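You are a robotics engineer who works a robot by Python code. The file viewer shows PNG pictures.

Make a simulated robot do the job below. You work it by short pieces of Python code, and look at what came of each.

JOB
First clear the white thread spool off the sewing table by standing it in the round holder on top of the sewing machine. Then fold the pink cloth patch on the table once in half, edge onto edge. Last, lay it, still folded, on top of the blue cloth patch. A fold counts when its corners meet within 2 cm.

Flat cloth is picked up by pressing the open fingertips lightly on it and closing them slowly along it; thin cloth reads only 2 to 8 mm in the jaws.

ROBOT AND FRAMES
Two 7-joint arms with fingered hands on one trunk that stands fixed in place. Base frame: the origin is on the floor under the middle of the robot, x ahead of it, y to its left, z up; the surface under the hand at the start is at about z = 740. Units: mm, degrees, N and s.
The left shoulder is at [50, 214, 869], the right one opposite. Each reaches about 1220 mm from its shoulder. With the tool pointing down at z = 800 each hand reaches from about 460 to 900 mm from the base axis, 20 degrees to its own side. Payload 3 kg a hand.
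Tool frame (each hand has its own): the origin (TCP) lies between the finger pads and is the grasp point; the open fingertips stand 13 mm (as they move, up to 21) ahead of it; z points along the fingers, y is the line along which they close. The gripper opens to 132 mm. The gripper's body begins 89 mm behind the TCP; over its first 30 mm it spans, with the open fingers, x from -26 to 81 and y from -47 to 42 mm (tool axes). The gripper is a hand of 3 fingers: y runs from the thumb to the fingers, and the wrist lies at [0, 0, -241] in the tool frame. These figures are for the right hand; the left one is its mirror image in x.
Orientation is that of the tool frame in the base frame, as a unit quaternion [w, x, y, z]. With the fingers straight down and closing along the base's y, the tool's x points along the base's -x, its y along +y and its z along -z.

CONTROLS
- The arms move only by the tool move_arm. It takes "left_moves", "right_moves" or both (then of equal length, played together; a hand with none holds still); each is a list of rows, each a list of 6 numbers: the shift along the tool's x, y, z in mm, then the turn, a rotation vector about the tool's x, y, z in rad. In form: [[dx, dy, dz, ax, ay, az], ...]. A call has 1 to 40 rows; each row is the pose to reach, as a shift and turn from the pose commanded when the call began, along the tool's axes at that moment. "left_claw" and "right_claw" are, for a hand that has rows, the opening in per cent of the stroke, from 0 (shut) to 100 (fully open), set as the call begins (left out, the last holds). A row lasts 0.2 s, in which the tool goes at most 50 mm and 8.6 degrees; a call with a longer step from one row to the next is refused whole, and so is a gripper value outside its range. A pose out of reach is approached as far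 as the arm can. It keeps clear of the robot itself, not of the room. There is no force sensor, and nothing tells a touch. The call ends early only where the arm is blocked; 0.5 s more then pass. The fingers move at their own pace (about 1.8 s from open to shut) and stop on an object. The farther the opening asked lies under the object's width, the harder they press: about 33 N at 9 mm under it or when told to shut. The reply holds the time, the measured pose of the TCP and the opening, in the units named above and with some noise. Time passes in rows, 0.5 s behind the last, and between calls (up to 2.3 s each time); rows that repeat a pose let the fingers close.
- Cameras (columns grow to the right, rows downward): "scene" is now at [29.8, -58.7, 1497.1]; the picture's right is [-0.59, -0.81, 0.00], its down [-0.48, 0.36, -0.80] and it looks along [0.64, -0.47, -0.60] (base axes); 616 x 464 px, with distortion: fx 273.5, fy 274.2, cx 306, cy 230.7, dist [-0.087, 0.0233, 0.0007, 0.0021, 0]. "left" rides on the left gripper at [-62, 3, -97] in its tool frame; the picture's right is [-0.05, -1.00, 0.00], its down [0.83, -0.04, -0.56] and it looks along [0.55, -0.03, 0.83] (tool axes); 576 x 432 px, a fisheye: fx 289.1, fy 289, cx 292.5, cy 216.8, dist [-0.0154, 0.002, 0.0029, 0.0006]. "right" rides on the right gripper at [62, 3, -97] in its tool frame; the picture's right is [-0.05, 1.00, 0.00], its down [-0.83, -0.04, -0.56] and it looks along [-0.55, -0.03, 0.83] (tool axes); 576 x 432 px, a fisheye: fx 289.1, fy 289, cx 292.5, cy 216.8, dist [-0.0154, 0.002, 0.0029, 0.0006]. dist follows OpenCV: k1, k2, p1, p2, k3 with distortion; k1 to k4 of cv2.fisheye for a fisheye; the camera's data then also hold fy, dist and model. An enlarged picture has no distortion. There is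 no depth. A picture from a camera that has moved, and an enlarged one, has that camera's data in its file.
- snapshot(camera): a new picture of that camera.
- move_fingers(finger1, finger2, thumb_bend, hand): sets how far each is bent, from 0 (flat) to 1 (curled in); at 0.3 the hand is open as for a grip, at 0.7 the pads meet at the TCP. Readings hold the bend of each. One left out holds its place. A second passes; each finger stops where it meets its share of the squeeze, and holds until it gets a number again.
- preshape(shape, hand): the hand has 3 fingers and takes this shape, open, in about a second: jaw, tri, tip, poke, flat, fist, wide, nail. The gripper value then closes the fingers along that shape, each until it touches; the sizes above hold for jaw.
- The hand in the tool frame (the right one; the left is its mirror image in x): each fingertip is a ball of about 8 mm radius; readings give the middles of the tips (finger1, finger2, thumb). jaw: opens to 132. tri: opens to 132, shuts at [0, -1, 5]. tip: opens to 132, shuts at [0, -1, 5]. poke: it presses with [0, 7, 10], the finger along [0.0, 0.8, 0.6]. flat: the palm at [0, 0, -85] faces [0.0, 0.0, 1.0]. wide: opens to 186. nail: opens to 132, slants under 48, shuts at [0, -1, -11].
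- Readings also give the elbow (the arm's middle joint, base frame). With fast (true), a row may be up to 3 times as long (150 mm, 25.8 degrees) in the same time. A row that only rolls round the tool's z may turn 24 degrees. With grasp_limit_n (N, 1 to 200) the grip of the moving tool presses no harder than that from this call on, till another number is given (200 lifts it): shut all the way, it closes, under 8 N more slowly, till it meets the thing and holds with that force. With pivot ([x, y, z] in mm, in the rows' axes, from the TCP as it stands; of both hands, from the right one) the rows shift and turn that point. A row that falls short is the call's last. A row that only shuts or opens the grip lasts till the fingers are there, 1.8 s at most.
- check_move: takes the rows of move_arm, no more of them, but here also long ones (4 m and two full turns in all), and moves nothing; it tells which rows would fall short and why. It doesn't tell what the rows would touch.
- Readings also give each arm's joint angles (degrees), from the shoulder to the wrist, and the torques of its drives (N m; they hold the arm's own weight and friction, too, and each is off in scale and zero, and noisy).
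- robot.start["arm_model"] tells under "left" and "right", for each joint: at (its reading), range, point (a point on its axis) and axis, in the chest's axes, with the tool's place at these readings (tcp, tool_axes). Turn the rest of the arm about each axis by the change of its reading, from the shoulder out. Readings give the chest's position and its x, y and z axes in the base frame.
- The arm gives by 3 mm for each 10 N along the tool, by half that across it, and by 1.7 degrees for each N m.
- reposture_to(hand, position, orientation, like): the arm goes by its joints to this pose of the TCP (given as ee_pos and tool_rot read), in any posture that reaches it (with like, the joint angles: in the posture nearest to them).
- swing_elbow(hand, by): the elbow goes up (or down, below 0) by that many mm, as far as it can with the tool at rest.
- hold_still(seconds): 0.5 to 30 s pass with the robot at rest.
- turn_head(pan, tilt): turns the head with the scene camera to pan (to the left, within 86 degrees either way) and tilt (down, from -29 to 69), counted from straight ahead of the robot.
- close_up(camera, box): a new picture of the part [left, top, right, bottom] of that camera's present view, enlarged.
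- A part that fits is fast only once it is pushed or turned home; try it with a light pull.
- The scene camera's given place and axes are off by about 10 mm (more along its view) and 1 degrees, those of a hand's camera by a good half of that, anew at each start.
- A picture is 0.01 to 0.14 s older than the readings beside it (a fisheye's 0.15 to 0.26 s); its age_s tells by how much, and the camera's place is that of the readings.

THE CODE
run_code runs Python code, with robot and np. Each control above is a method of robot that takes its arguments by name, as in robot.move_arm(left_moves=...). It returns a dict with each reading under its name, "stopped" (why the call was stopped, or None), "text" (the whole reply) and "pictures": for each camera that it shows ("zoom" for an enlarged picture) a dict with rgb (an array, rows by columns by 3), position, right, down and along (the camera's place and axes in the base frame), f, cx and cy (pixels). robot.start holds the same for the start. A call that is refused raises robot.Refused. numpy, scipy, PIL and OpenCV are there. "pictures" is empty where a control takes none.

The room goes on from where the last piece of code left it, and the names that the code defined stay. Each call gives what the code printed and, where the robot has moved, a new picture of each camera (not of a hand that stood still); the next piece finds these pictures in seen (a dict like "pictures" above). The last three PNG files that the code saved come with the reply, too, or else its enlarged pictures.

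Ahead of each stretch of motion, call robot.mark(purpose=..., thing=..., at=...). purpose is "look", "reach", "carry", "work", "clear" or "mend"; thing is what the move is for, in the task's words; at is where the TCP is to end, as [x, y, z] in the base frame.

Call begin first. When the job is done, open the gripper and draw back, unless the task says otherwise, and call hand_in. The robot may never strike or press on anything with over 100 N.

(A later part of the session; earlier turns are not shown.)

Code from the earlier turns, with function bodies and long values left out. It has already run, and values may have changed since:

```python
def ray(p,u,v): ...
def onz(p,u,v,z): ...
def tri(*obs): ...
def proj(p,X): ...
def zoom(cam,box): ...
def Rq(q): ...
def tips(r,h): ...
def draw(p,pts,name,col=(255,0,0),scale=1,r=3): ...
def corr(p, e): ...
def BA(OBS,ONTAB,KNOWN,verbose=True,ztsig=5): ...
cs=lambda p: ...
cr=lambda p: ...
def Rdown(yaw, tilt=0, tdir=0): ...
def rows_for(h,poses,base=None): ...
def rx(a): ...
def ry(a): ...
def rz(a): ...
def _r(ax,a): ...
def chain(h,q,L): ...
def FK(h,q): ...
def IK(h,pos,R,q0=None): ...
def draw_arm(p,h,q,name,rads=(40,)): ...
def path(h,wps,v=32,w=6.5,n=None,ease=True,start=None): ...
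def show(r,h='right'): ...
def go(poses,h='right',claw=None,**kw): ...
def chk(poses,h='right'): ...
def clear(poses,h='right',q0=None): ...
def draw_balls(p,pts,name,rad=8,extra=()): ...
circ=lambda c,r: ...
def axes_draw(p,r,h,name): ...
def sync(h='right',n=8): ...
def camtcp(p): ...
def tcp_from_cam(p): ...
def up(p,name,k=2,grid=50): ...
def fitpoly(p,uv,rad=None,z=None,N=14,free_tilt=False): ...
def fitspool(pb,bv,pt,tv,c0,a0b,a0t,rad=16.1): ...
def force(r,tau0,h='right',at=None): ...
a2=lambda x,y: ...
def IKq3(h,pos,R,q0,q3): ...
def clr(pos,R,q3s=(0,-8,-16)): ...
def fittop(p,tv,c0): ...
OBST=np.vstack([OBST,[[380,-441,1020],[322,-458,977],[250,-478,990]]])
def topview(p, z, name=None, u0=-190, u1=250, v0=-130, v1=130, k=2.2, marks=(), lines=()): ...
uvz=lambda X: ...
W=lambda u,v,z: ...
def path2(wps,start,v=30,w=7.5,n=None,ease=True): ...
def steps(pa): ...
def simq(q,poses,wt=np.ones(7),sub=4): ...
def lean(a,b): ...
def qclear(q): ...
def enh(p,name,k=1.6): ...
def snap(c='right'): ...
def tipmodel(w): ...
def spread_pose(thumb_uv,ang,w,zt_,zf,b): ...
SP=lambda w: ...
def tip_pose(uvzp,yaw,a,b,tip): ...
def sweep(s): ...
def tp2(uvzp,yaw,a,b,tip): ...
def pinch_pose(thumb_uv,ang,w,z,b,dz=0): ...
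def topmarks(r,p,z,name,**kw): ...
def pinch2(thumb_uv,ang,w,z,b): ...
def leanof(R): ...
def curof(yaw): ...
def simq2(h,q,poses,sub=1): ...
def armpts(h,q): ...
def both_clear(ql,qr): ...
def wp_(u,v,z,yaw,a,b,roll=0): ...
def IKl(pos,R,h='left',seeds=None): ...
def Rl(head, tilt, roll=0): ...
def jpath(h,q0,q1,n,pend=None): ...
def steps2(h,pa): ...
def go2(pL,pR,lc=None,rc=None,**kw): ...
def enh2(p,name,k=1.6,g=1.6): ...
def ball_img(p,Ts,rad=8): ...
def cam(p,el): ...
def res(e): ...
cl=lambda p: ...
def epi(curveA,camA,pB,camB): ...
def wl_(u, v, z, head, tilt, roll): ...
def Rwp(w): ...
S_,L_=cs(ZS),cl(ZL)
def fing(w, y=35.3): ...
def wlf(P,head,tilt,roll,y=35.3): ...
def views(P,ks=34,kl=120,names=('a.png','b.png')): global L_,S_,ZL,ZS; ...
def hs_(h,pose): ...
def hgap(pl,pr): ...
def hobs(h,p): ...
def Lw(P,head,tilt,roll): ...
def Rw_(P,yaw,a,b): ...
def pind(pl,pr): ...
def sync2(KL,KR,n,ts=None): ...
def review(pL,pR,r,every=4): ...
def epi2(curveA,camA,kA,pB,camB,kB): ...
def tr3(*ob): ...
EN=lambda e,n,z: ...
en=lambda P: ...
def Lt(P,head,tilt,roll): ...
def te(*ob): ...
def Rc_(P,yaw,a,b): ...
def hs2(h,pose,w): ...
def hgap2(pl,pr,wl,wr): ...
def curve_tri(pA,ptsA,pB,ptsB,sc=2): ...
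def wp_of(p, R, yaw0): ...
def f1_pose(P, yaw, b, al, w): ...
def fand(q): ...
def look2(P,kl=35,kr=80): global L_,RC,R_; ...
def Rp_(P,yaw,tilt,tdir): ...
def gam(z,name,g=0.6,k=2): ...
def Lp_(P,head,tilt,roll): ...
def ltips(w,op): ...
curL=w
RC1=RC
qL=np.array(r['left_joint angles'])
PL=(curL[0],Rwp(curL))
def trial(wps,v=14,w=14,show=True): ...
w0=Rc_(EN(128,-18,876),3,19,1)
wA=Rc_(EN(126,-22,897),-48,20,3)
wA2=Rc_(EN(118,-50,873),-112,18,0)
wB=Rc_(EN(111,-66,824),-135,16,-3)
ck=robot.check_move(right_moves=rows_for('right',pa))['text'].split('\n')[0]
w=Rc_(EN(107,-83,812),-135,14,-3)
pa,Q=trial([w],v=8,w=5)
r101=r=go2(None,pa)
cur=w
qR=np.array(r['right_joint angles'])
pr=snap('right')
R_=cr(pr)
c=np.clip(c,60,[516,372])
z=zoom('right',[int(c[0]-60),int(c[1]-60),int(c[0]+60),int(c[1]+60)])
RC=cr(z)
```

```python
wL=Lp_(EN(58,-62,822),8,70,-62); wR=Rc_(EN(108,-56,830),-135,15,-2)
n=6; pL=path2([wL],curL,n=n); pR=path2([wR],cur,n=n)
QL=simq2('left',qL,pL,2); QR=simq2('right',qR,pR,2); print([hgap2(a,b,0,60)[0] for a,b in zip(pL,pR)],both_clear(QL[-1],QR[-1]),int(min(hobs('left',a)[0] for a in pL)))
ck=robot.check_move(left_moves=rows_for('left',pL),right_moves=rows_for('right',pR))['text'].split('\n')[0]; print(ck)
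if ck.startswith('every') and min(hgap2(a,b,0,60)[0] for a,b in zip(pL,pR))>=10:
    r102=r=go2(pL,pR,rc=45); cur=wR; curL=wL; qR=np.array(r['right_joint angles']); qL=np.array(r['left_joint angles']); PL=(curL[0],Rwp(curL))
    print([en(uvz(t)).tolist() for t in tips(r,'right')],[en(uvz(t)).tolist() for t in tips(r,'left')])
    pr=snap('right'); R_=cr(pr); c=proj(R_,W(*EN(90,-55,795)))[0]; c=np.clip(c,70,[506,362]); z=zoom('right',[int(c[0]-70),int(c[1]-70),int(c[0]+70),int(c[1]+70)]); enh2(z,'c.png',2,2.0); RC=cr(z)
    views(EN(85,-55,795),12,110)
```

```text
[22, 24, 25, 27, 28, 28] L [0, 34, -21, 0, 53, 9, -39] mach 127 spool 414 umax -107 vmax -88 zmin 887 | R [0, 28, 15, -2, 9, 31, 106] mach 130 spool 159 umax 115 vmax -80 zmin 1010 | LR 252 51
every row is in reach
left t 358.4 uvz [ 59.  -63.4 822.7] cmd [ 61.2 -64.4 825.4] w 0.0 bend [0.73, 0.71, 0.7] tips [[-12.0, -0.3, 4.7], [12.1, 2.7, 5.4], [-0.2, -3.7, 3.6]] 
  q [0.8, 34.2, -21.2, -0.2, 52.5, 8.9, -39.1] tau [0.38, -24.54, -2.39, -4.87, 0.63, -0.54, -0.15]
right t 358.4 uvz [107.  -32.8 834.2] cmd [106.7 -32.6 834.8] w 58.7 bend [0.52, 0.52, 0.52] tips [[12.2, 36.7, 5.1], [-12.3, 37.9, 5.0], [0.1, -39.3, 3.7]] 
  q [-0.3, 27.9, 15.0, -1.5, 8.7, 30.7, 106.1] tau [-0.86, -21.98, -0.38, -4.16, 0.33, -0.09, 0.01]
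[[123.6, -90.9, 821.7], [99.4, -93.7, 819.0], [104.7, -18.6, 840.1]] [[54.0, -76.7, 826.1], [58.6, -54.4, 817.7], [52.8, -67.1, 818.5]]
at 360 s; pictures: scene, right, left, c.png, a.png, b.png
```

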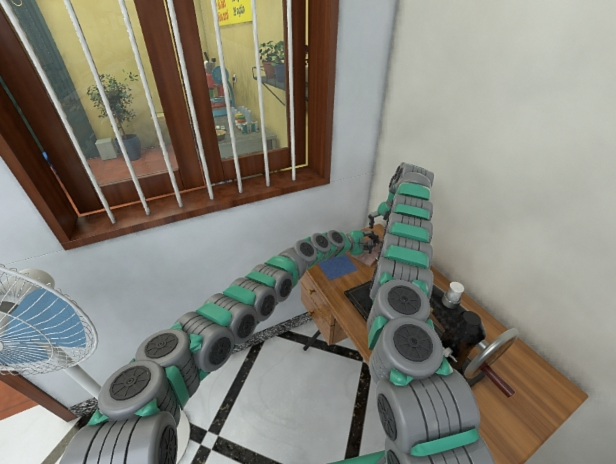

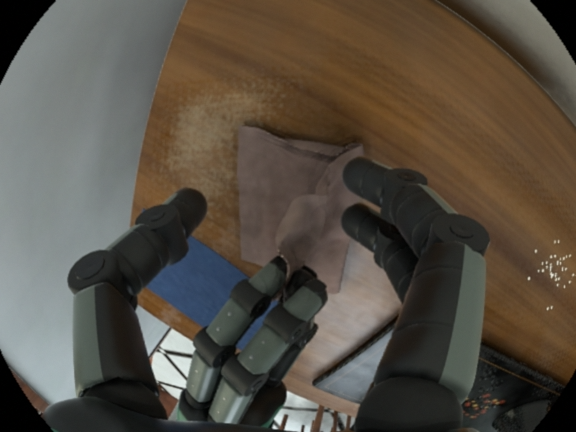

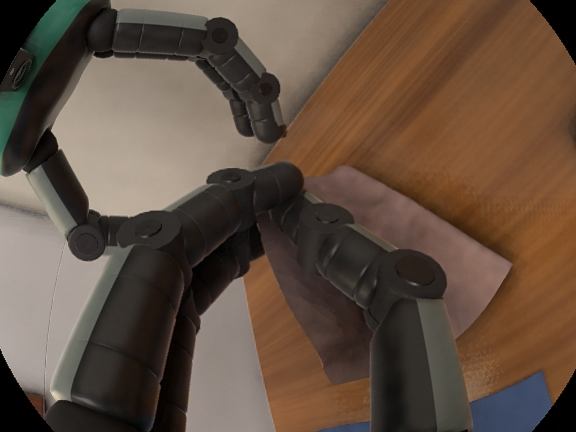

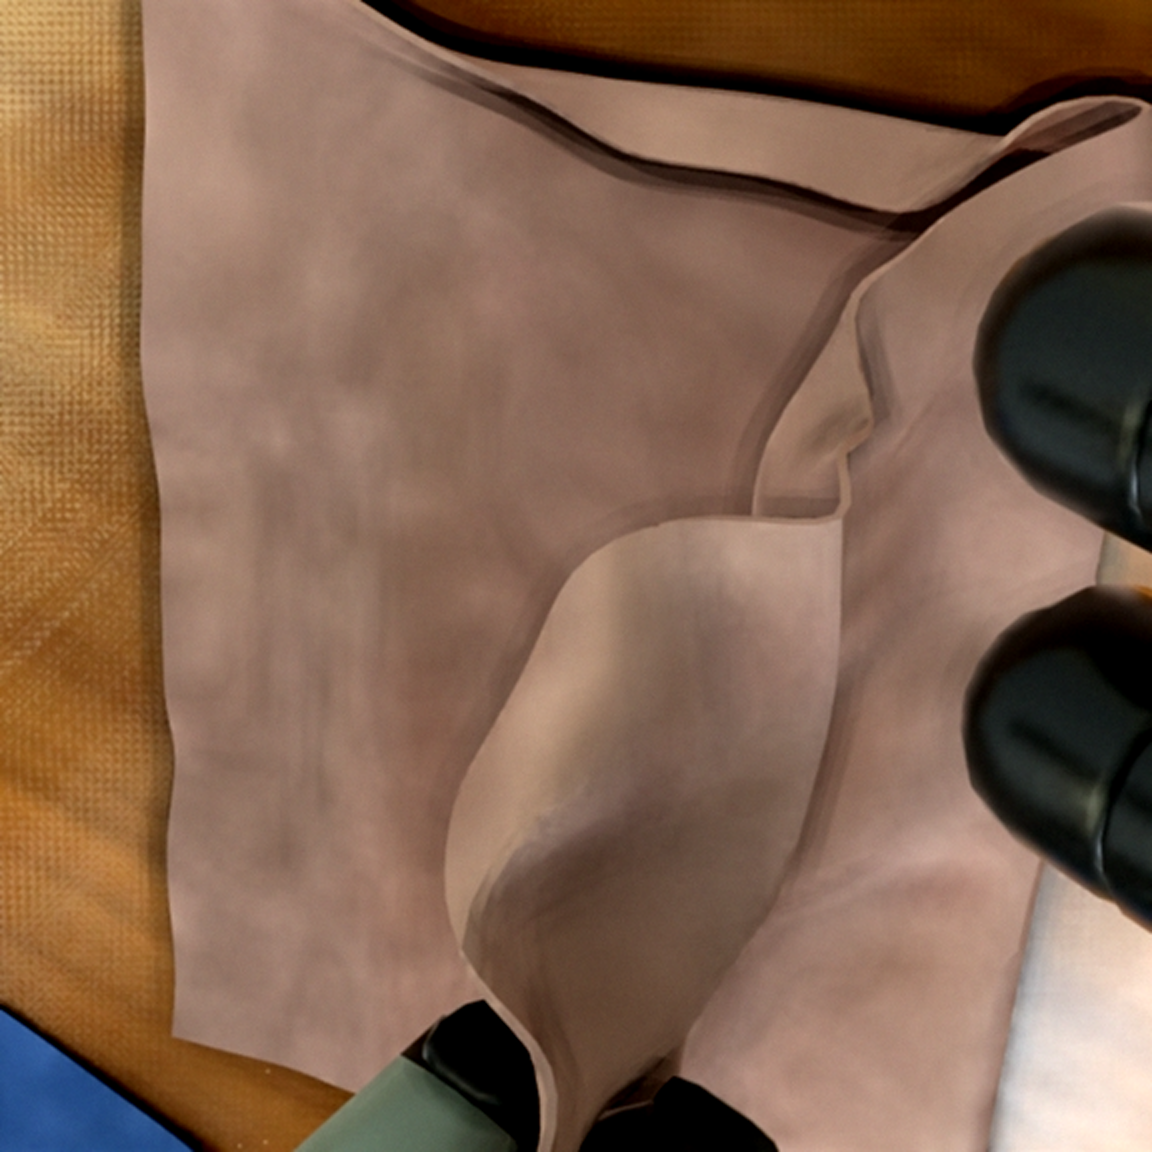

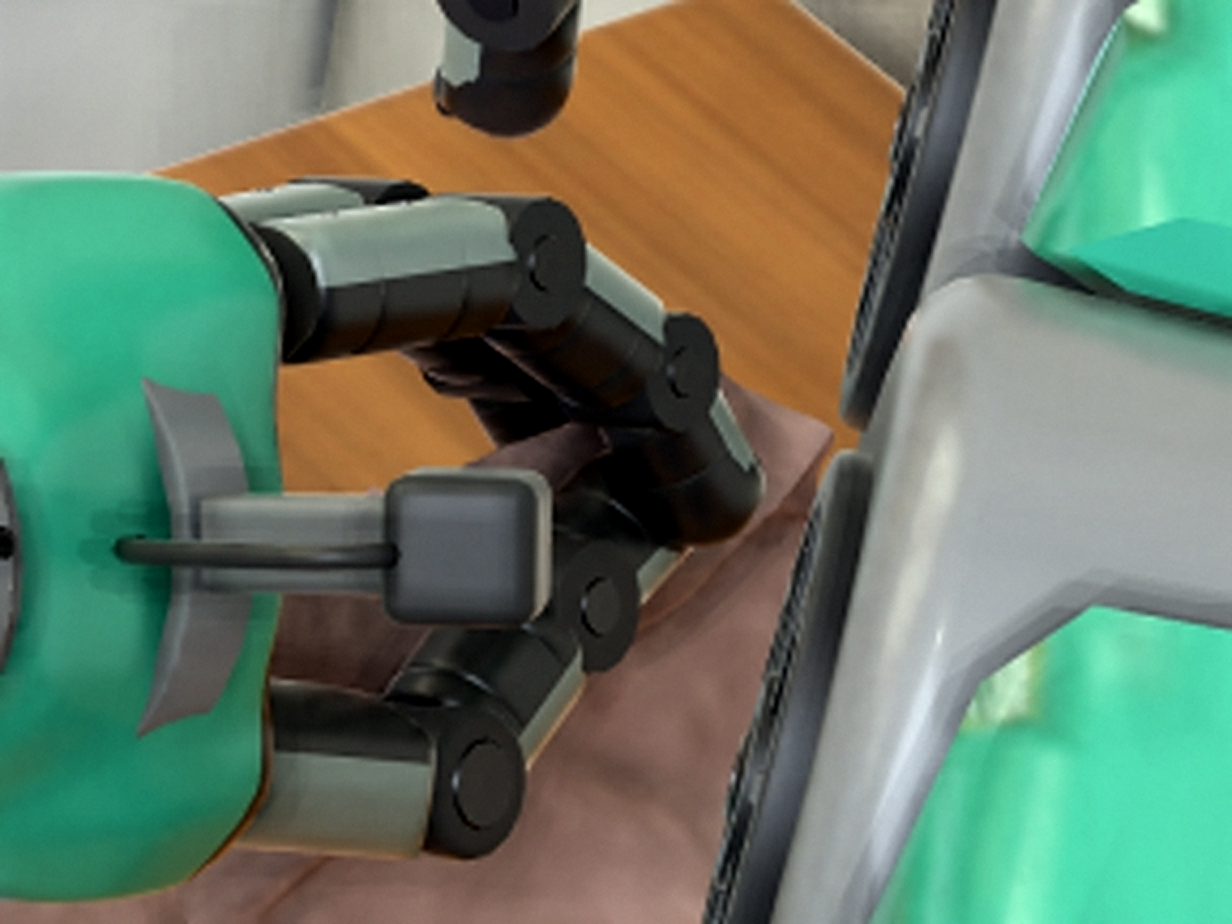

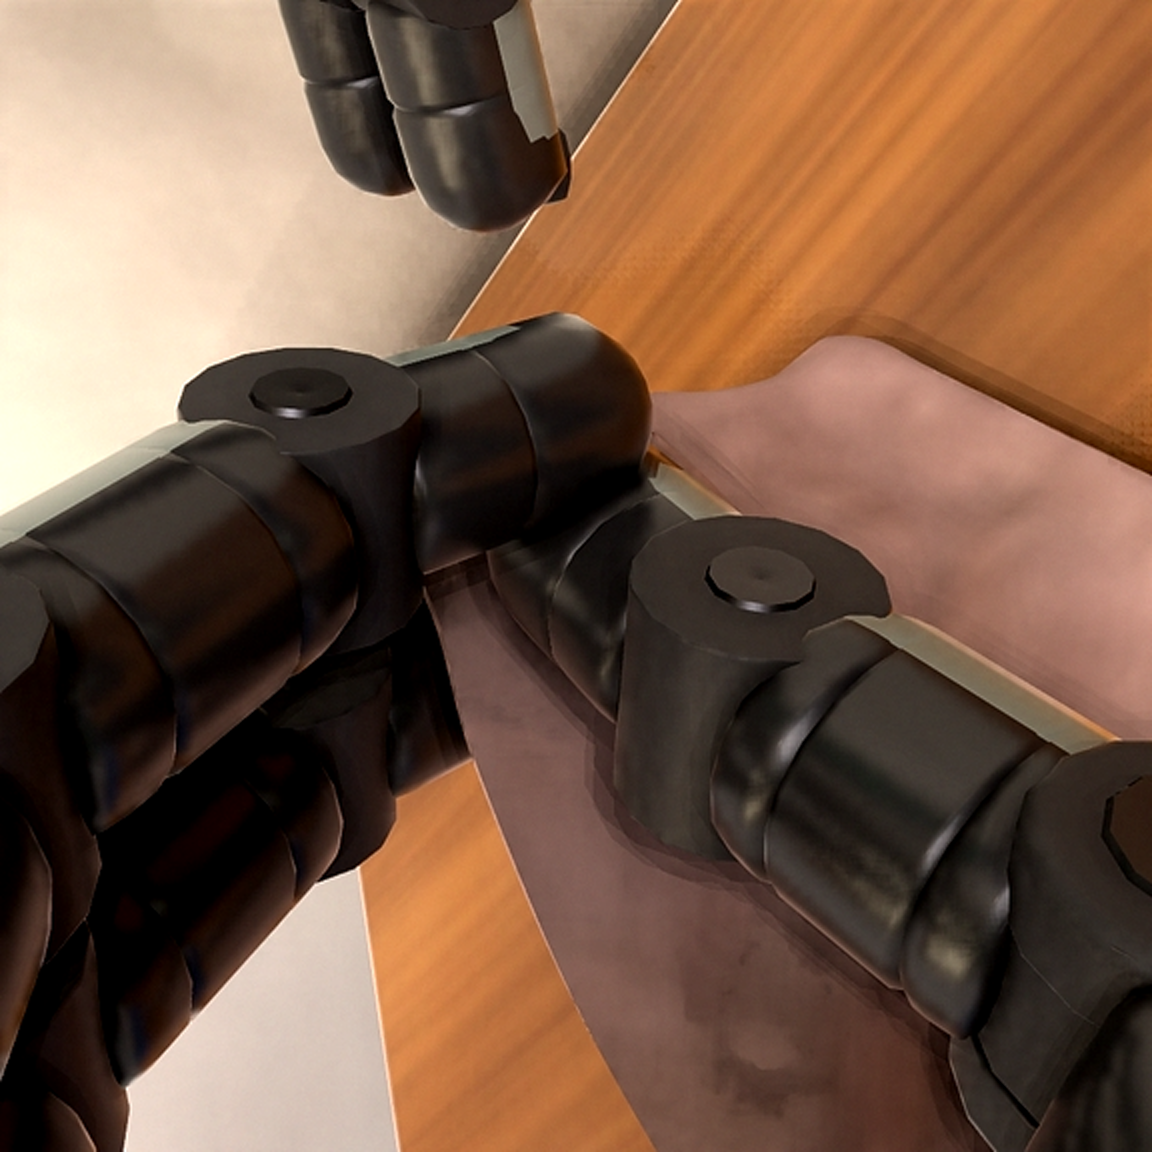

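```python
print('rear tip',te((RC,422.5,257.5),(S_,416,216)))
for px in ((325,262),(290,287),(250,350),(225,415),(235,480),(270,525)):
    print(px,[en(uvz(onz(RC,*px,z_))).tolist() for z_ in (785,795,805,815)])
print('cam',en(uvz(RC['position'])))
print('p1',en(uvz(onz(R_,240,126,742))),'p4',en(uvz(onz(RC,87,517,741))),'crease far',en(uvz(onz(RC,572,52,748))))
z=zoom('right',[265,180,335,250]); enh2(z,'c.png',2,3.0); RE=cr(z)
```

```text
rear tip (array([102.7, -74.3, 803.2]), [0.4, 0.4])
(325, 262) [[91.4, -57.6, 785.0], [96.1, -59.6, 795.0], [100.8, -61.7, 805.0], [105.5, -63.8, 815.0]]
(290, 287) [[86.4, -52.5, 785.0], [91.5, -54.9, 795.0], [96.5, -57.3, 805.0], [101.5, -59.7, 815.0]]
(250, 350) [[74.4, -46.5, 785.0], [80.2, -49.3, 795.0], [86.0, -52.1, 805.0], [91.9, -54.9, 815.0]]
(225, 415) [[61.5, -42.7, 785.0], [68.2, -45.7, 795.0], [74.8, -48.8, 805.0], [81.5, -51.8, 815.0]]
(235, 480) [[48.9, -44.7, 785.0], [56.4, -47.6, 795.0], [64.0, -50.5, 805.0], [71.5, -53.5, 815.0]]
(270, 525) [[41.0, -51.1, 785.0], [49.0, -53.6, 795.0], [57.1, -56.1, 805.0], [65.1, -58.6, 815.0]]
cam [161.4 -88.4 934.4]
p1 [119.8   0.5 742. ] p4 [ -2.9   3.7 741. ] crease far [117.1 -87.7 748. ]
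at 363 s; pictures: c.png
```

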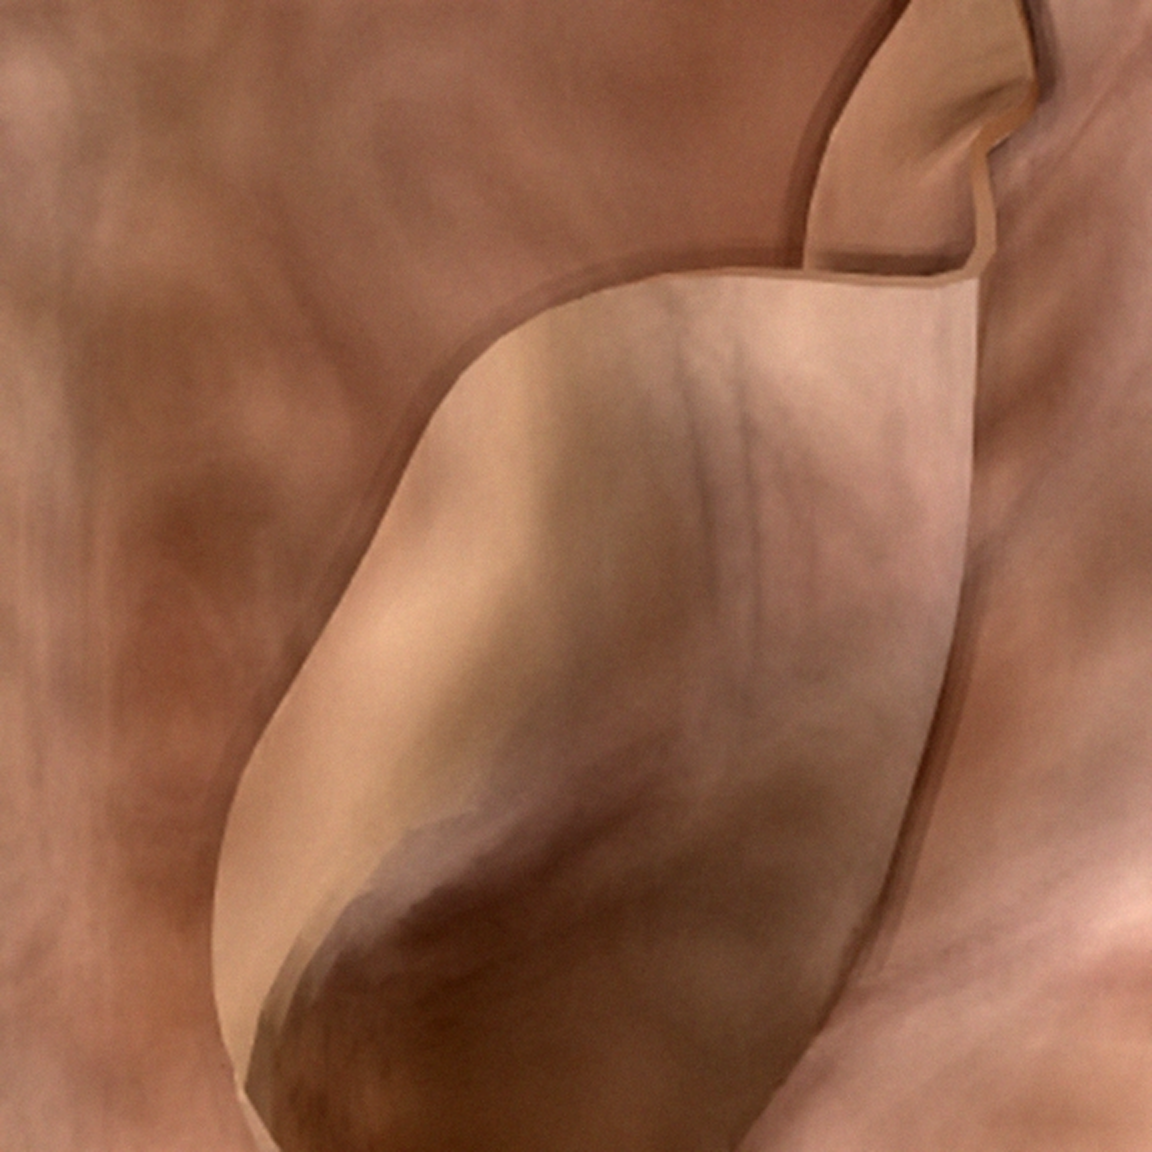

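```python
THC=np.array([0.3,12.4,-3.6])
def Rt_(P,yaw,a,b):
    w=wp_(0,0,0,yaw,a,b); return (W(*P)-Rwp(w)@THC,)+w[1:]
def hs3(pose):  # right hand, thumb curled, fingers open
    P=np.array([(12,74,5,9),(-12,74,5,9),(12,76,-20,12),(-12,76,-20,12),(12,74,-48,13),(-12,74,-48,13),(12,52,-70,11),(-12,52,-70,11),(0,12,-4,10),(0,-13,-3,13),(0,-46,-22,14),(0,-38,-55,12),(0,0,-125,45),(0,0,-170,42),(0,0,-230,52),(62,3,-103,21),(-40,0,-125,20)],float)
    return P[:,:3]@pose[1].T+pose[0],P[:,3]
def gap3(pl,pr):
    A,ra=hs2('left',pl,0); B,rb=hs3(pr); D=np.linalg.norm(A[:,None]-B[None],axis=2)-ra[:,None]-rb[None]; i=np.unravel_index(D.argmin(),D.shape); return round(D.min()),tuple(int(x) for x in i)
for yaw,a,b in ((-135,10,0),(-135,12,-2),(-128,10,0),(-142,10,0)):
    wps=[Rt_(EN(90,-37,825),yaw,a+4,b),Rt_(EN(85,-37,785),yaw,a+1,b),Rt_(EN(84,-40,772),yaw,a,b),Rt_(EN(83,-57,771),yaw,a,b),Rt_(EN(84,-44,800),yaw,a+1,b),Rt_(EN(86,-44,818),yaw,a+2,b)]
    pa=path2(wps,cur,v=10,w=5); Q=simq2('right',qR,pa,2)
    D=[np.linalg.norm(armpts('right',q)[:,None]-OBST[None],axis=2) for q in Q]
    print(yaw,a,b,[gap3(PL,p)[0] for p in pa],gap3(PL,pa[-1]),gap3(PL,pa[10]),'mach',int(min(d[:,:-3].min() for d in D)),'spool',int(min(d[:,-3].min() for d in D)),'q4',int(min(q[3] for q in Q)),'low',round(min(hs3(p)[0][:2,2].min() for p in pa),1))
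    print('   ',robot.check_move(right_moves=rows_for('right',pa))['text'].split('\n')[0][:200])
```

```text
-135 10 0 [21, 18, 17, 15, 12, 4, -4, -10, -16, -21, -26, -23, -21, -20, -17, -12, -5, 2, 5] (5, (5, 12)) (-26, (5, 16)) mach 94 spool 161 q4 -1 low 752.4
    every row is in reach
-135 12 -2 [21, 18, 17, 15, 13, 5, -2, -9, -15, -20, -24, -20, -17, -17, -14, -9, -3, 4, 6] (6, (5, 12)) (-24, (5, 16)) mach 97 spool 160 q4 -1 low 749.8
    every row is in reach
-128 10 0 [21, 18, 15, 15, 12, 3, -4, -11, -17, -22, -25, -25, -22, -21, -18, -13, -6, 1, 4] (4, (5, 12)) (-25, (5, 12)) mach 98 spool 161 q4 -1 low 752.9
    every row is in reach
-142 10 0 [22, 19, 18, 15, 11, 4, -3, -10, -15, -20, -26, -24, -20, -19, -16, -10, -3, 3, 6] (6, (5, 12)) (-26, (5, 16)) mach 90 spool 160 q4 -2 low 752.1
    every row is in reach
at 367 s; pictures: scene
```

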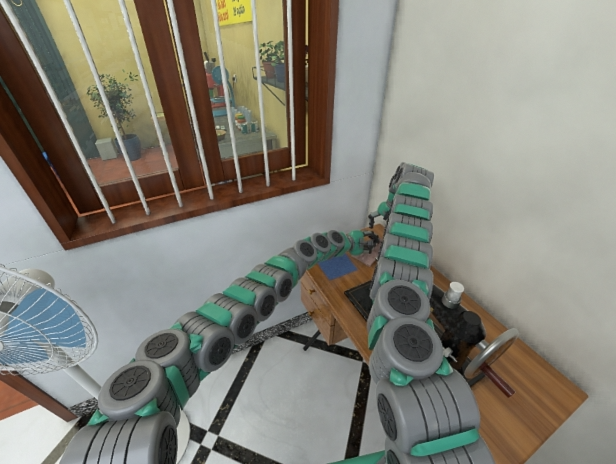

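```python
for P,head,tilt,roll in ((EN(60,-82,812),6,70,-125),(EN(60,-82,812),6,70,-145),(EN(60,-82,812),8,66,-135)):
    w=Lp_(P,head,tilt,roll); pa=path2([w],curL,v=10,w=7.5)
    Q=simq2('left',qL,pa,3); A,ra=hs2('left',(w[0],Rwp(w)),0)
    print(roll,len(pa),'low',int(min((lambda A,ra:(A[:,2]-ra).min())(*hs2('left',p,0)) for p in pa)),'cam',uvz(A[15]).round(),'obst',int(min(hobs('left',p)[0] for p in pa)),'gap',[hgap2(p,(cur[0],Rwp(cur)),0,59)[0] for p in pa],'fan',min(fand(q) for q in Q))
    print('  ',[q.round().astype(int).tolist() for q in Q[2::3]]); print('  ',both_clear(Q[-1],qR))
    print('  ',robot.check_move(left_moves=rows_for('left',pa))['text'].split('\n')[0])
```

```text
-125 11 low 758 cam [ -33. -144.  814.] obst 48 gap [28, 27, 26, 26, 25, 25, 23, 22, 20, 19, 19] fan 133
   [[1, 35, -22, -2, 45, 9, -49], [1, 37, -22, -4, 36, 11, -63], [-2, 40, -21, -7, 29, 13, -79]]
   L [-4, 40, -20, -8, 27, 14, -86] mach 116 spool 410 umax -100 vmax -98 zmin 872 | R [0, 28, 15, -2, 9, 31, 106] mach 132 spool 160 umax 114 vmax -80 zmin 1010 | LR 254
   every row is in reach
-145 14 low 760 cam [ -40. -128.  798.] obst 48 gap [28, 27, 26, 26, 26, 26, 26, 24, 23, 22, 21, 20, 20, 20] fan 133
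   [[1, 35, -22, -2, 46, 9, -49], [1, 37, -22, -4, 36, 11, -63], [-1, 39, -21, -7, 29, 13, -79], [-6, 41, -19, -10, 27, 15, -97]]
   L [-8, 42, -18, -11, 27, 16, -104] mach 118 spool 411 umax -101 vmax -96 zmin 867 | R [0, 28, 15, -2, 9, 31, 106] mach 132 spool 160 umax 114 vmax -80 zmin 1010 | LR 255
   every row is in reach
-135 12 low 761 cam [ -35. -141.  813.] obst 47 gap [28, 27, 26, 26, 25, 26, 24, 22, 21, 20, 19, 19] fan 133
   [[1, 35, -22, -1, 45, 9, -49], [1, 36, -22, -3, 36, 10, -62], [0, 37, -22, -4, 28, 12, -77], [-1, 38, -22, -6, 23, 13, -89]]
   L [-1, 38, -22, -6, 23, 13, -89] mach 109 spool 396 umax -95 vmax -103 zmin 883 | R [0, 28, 15, -2, 9, 31, 106] mach 132 spool 160 umax 114 vmax -80 zmin 1010 | LR 244
   every row is in reach
at 367 s; pictures: scene
```

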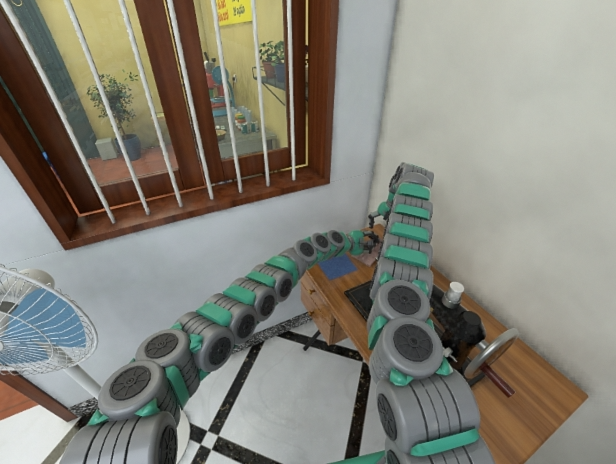

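```python
w=Lp_(EN(60,-78,813),8,66,-135); pa=path2([w],curL,v=10,w=7.5)
r103=r=go2(pa,None); curL=w; qL=np.array(r['left_joint angles']); PL=(curL[0],Rwp(curL))
print([en(uvz(t)).tolist() for t in tips(r,'left')],both_clear(qL,qR))
pr=snap('right'); R_=cr(pr); c=proj(R_,W(*EN(85,-60,800)))[0]; c=np.clip(c,70,[506,362]); z=zoom('right',[int(c[0]-70),int(c[1]-70),int(c[0]+70),int(c[1]+70)]); enh2(z,'c.png',2,2.0); RC=cr(z)
views(EN(85,-60,795),12,110)
```

```text
left t 369.8 uvz [ 65.7 -75.2 810. ] cmd [ 67.1 -76.1 810.3] w 0.0 bend [0.73, 0.72, 0.7] tips [[-12.0, -0.3, 4.7], [12.1, 2.7, 5.4], [-0.2, -3.7, 3.6]] 
  q [-1.1, 34.4, -20.9, -0.8, 41.1, 9.6, -101.0] tau [0.32, -28.89, -1.96, -2.74, 0.83, -1.65, 0.26]
[[50.5, -86.3, 800.2], [63.1, -74.5, 817.3], [55.1, -76.4, 806.0]] L [-1, 34, -21, -1, 41, 10, -101] mach 113 spool 401 umax -98 vmax -99 zmin 883 | R [0, 28, 15, -2, 9, 31, 106] mach 132 spool 160 umax 114 vmax -80 zmin 1010 | LR 246
at 372 s; pictures: scene, left, c.png, a.png, b.png
```

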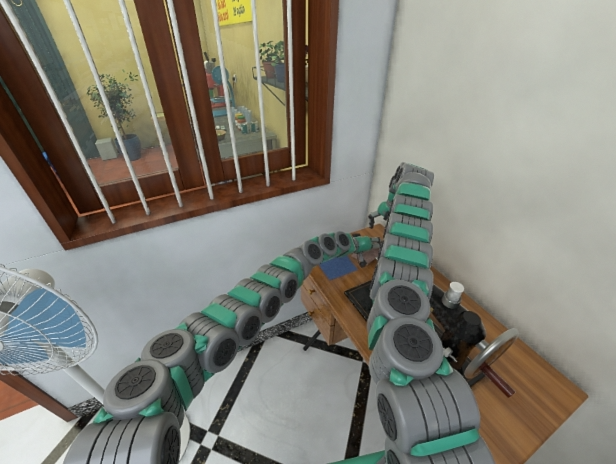

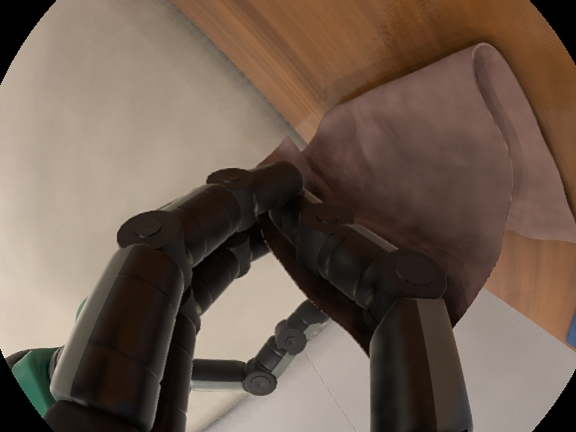

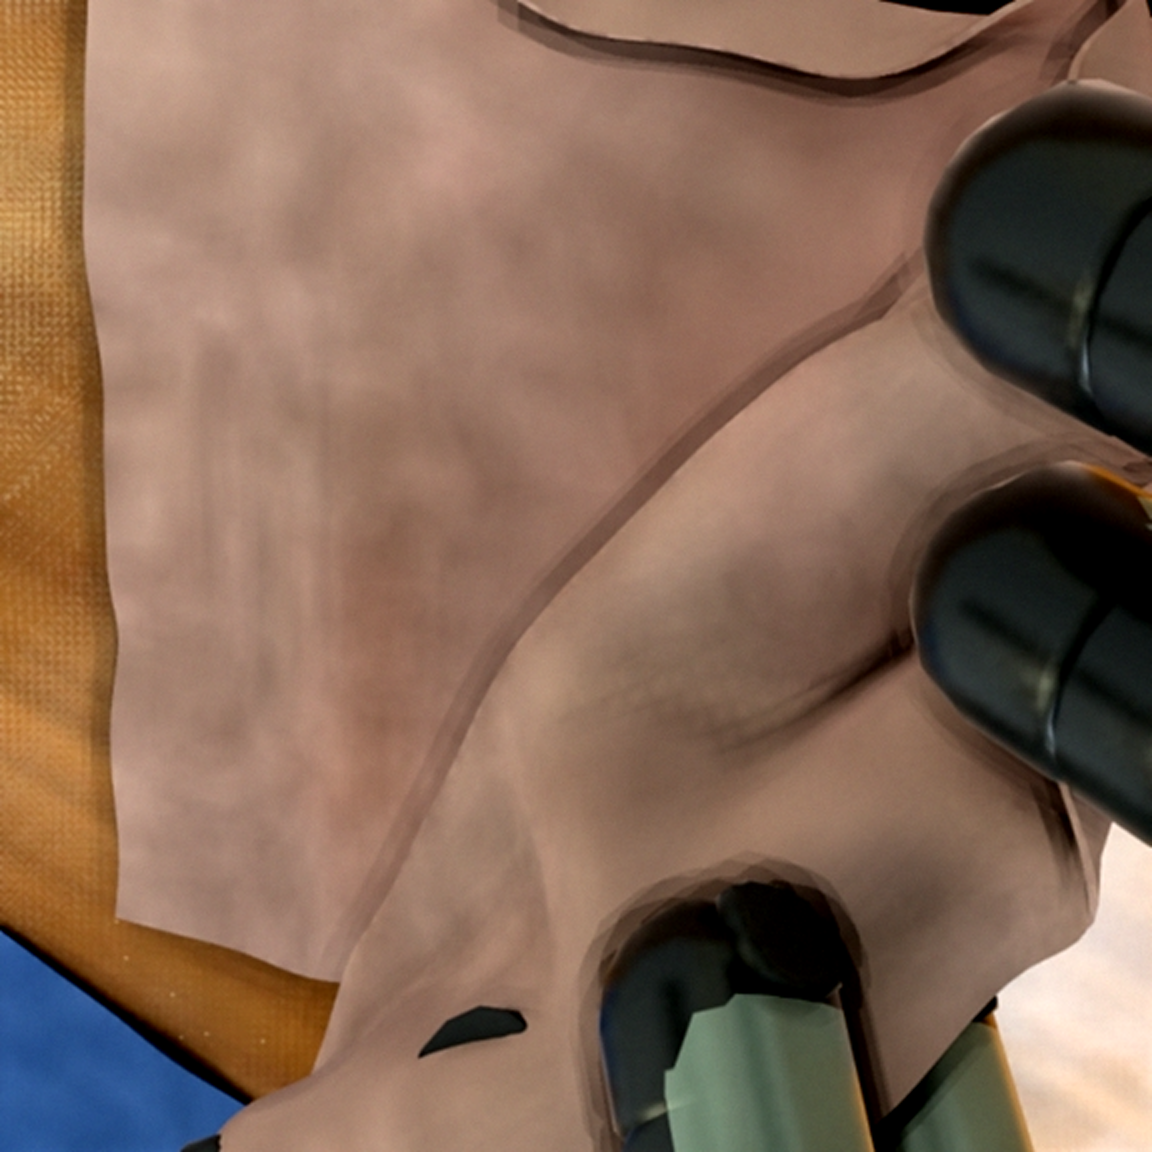

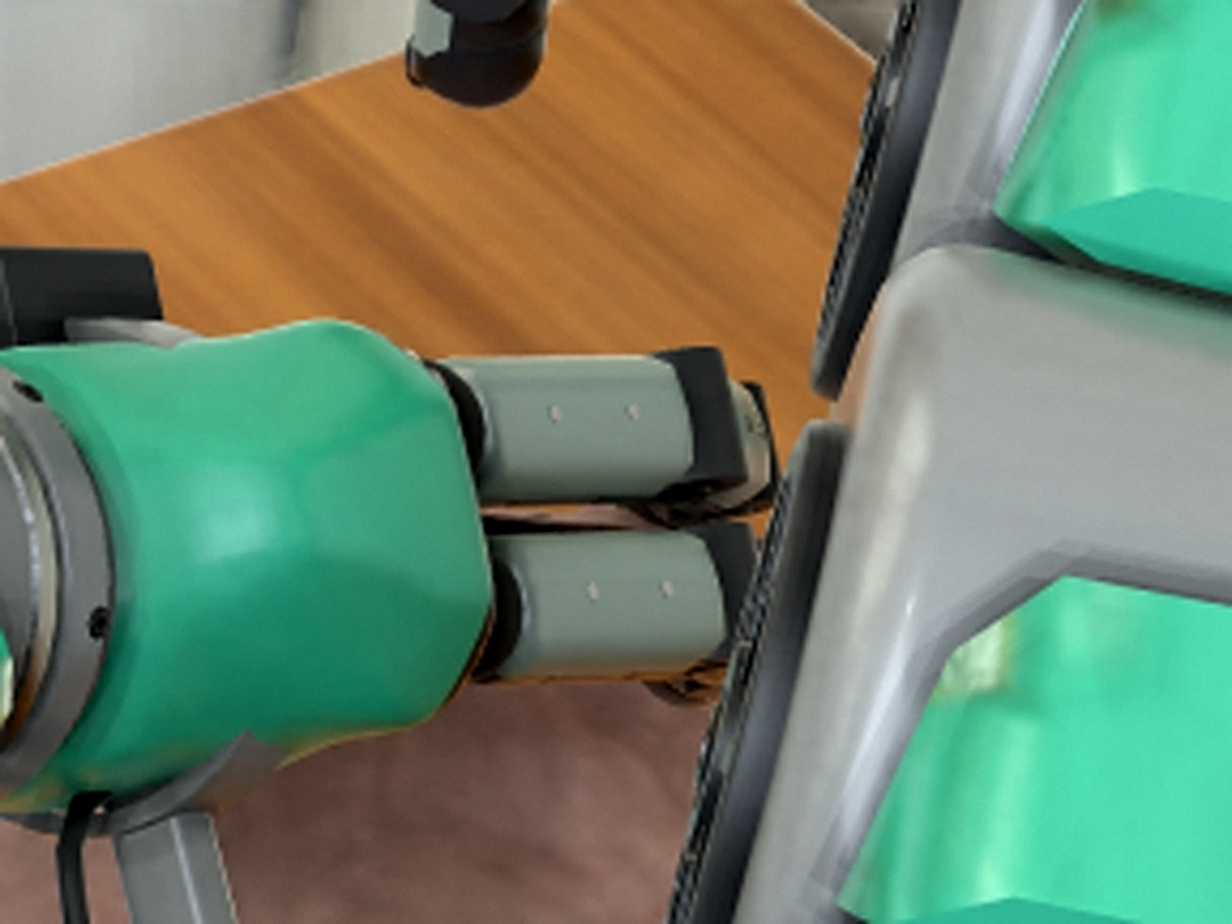

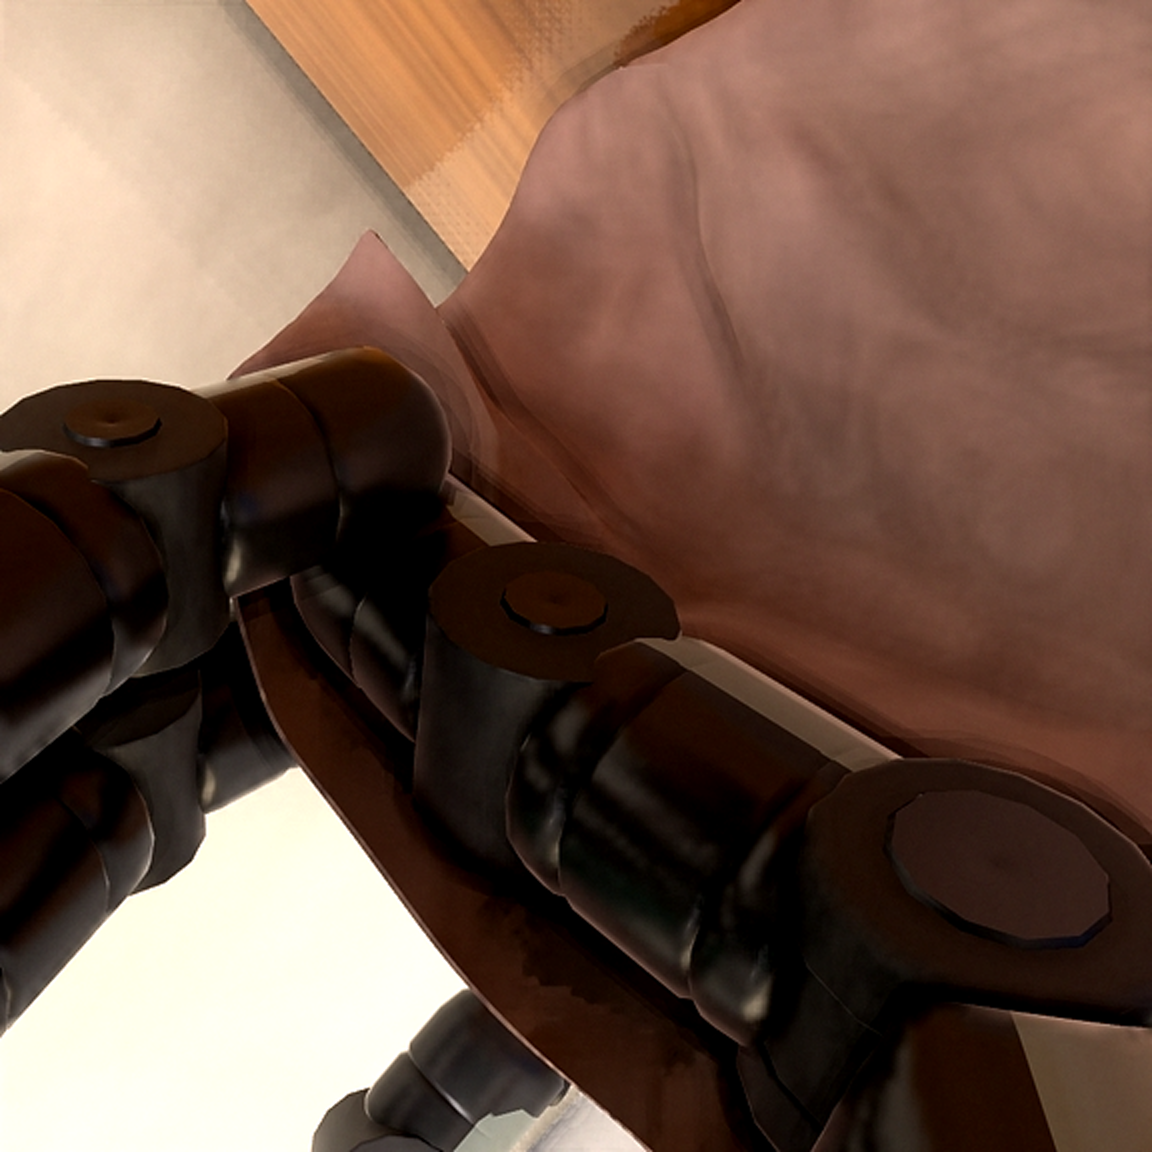

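```python
import inspect
from PIL import Image
pr=snap('right'); pl=snap('left'); ps=snap('scene')
enh2(pr,'c.png',2,1.8); enh2(pl,'b.png',2,1.8)
c=proj(cs(ps),W(*EN(70,-50,770)))[0]; ZS=zoom('scene',[int(c[0]-53),int(c[1]-40),int(c[0]+53),int(c[1]+40)]); enh2(ZS,'a.png',2)
```

```text
at 376 s; pictures: c.png, b.png, a.png
```

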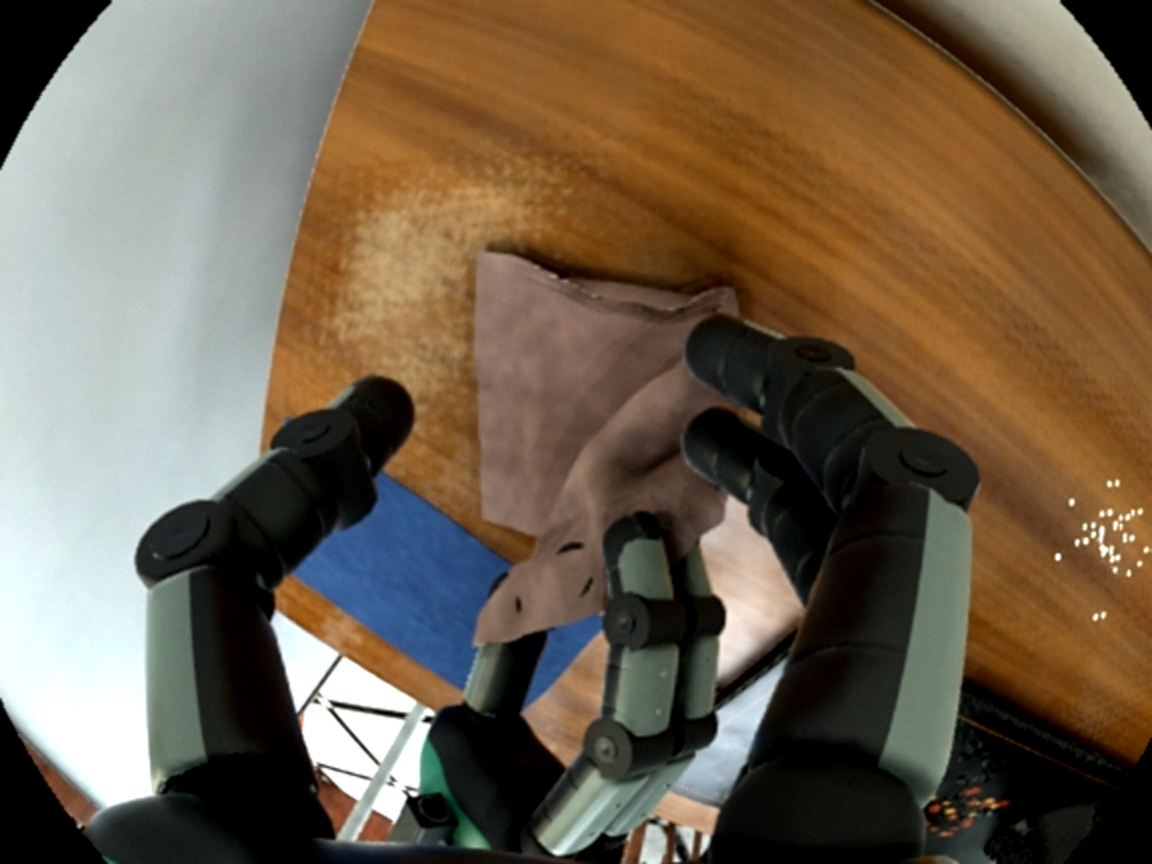

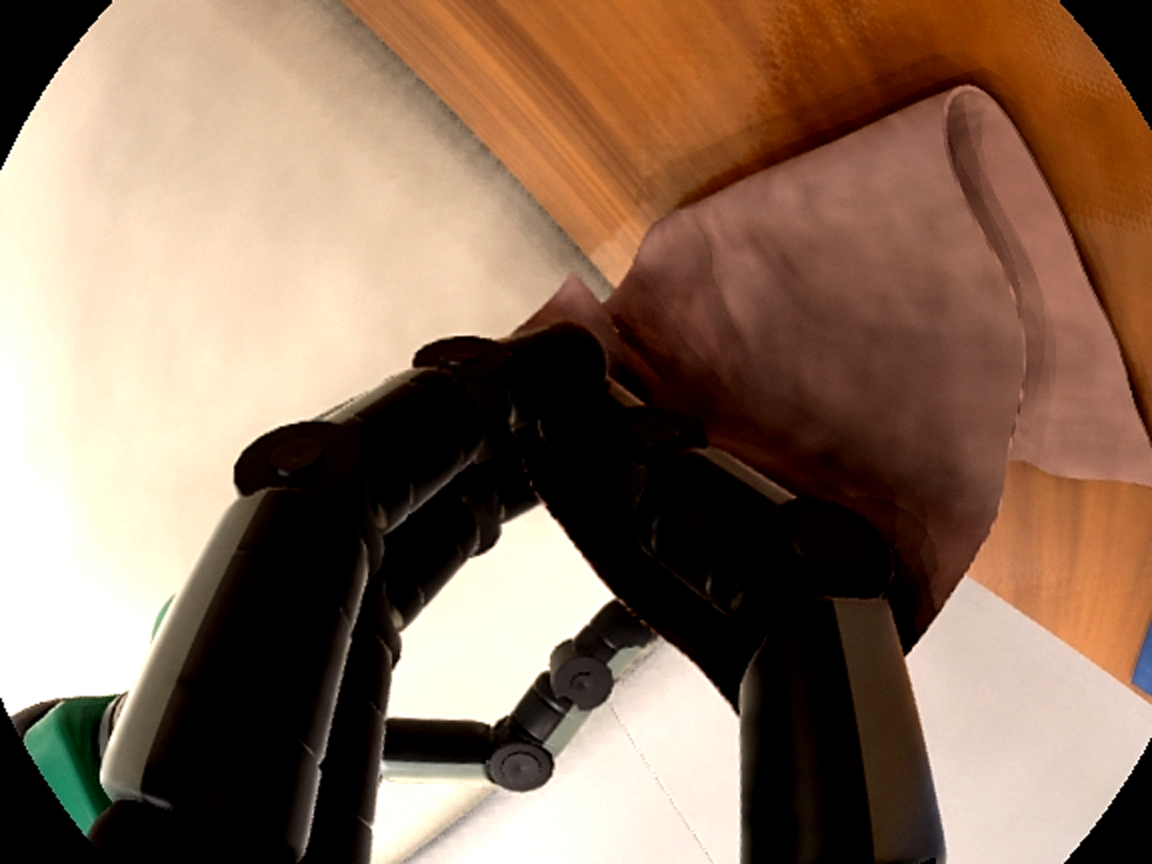

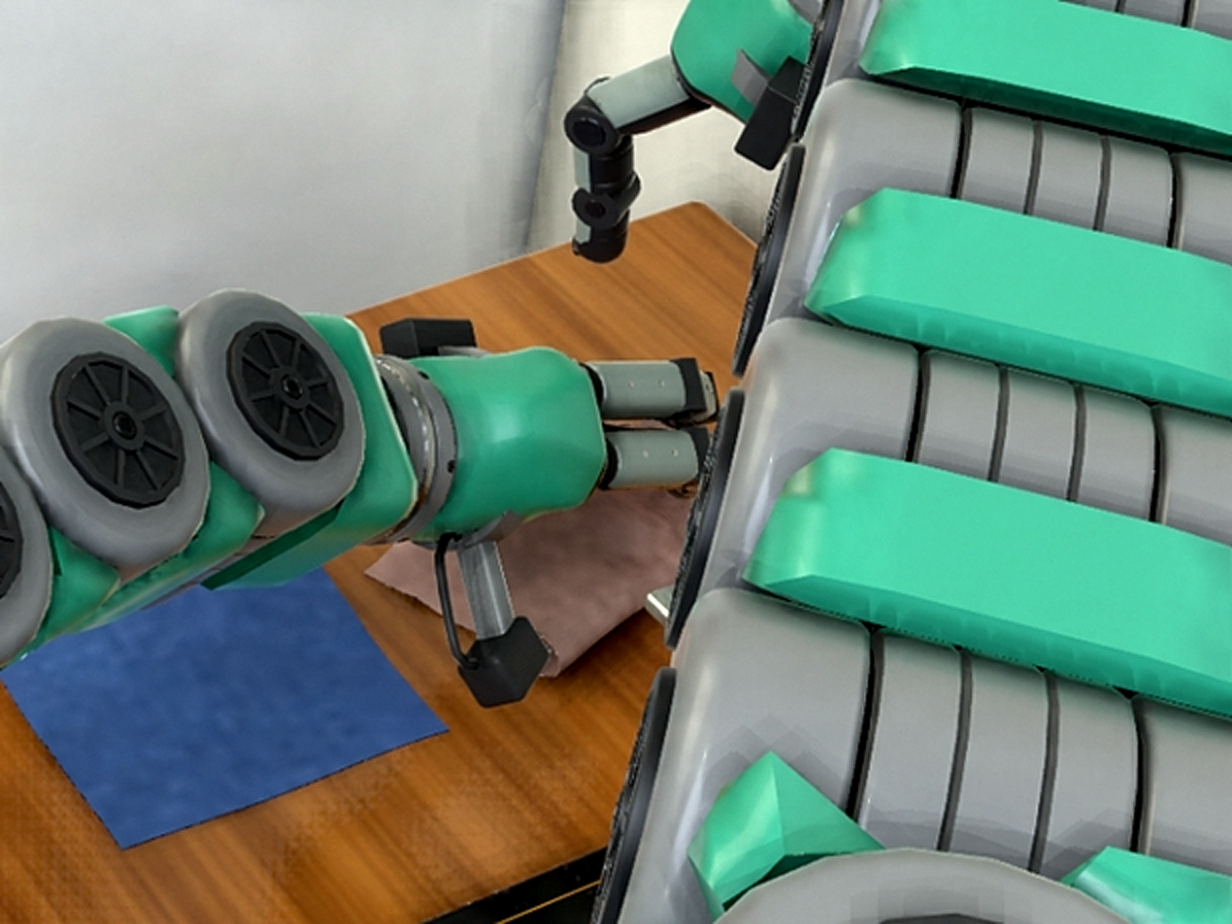

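```python
PL=(curL[0],Rwp(curL)); 
print(qR,qL)
w1=Rc_(EN(112,-80,832),-135,15,-2)
pa,Q=trial([w1],v=10,w=8)
print(both_clear(qL,Q[-1]), hgap2(PL,pa[-1],0,90))
```

```text
[ -0.3  27.9  15.   -1.5   8.7  30.7 106.1] [  -1.1   34.4  -20.9   -0.8   41.1    9.6 -101. ]
5 [7.2 0. ] [17, 18, 20, 23, 25] mach 131 spool 158 q4 [-1, -1, 0, 0, 0] qend [ -1.  27.  16.  -1.   8.  30. 104.]
L [-1, 34, -21, -1, 41, 10, -101] mach 113 spool 401 umax -98 vmax -99 zmin 883 | R [-1, 27, 16, -1, 8, 30, 104] mach 144 spool 159 umax 129 vmax -100 zmin 1012 | LR 259 (47, (3, 1))
at 376 s; pictures: none, as the robot has not moved
```

```python
robot.mark(purpose='mend',thing='far corner of the pink cloth patch',at=[float(x) for x in w1[0]])
r=go2(None,pa,rc=65); cur=w1; qR=np.array(r['right_joint angles'])
look2(EN(90,-90,795),60,90)
```

```text
right t 377.3 uvz [121.1 -51.7 836.7] cmd [120.6 -52.6 836.8] w 83.2 bend [0.44, 0.44, 0.45] tips [[12.5, 49.4, 6.2], [-11.8, 49.9, 6.0], [0.4, -51.7, 3.5]] 
  q [-0.8, 27.1, 16.4, -0.5, 7.5, 30.1, 103.4] tau [-0.54, -21.94, -2.0, -3.21, 0.55, -0.34, 0.08]
at 378 s; pictures: scene, right, b.png, c.png
```

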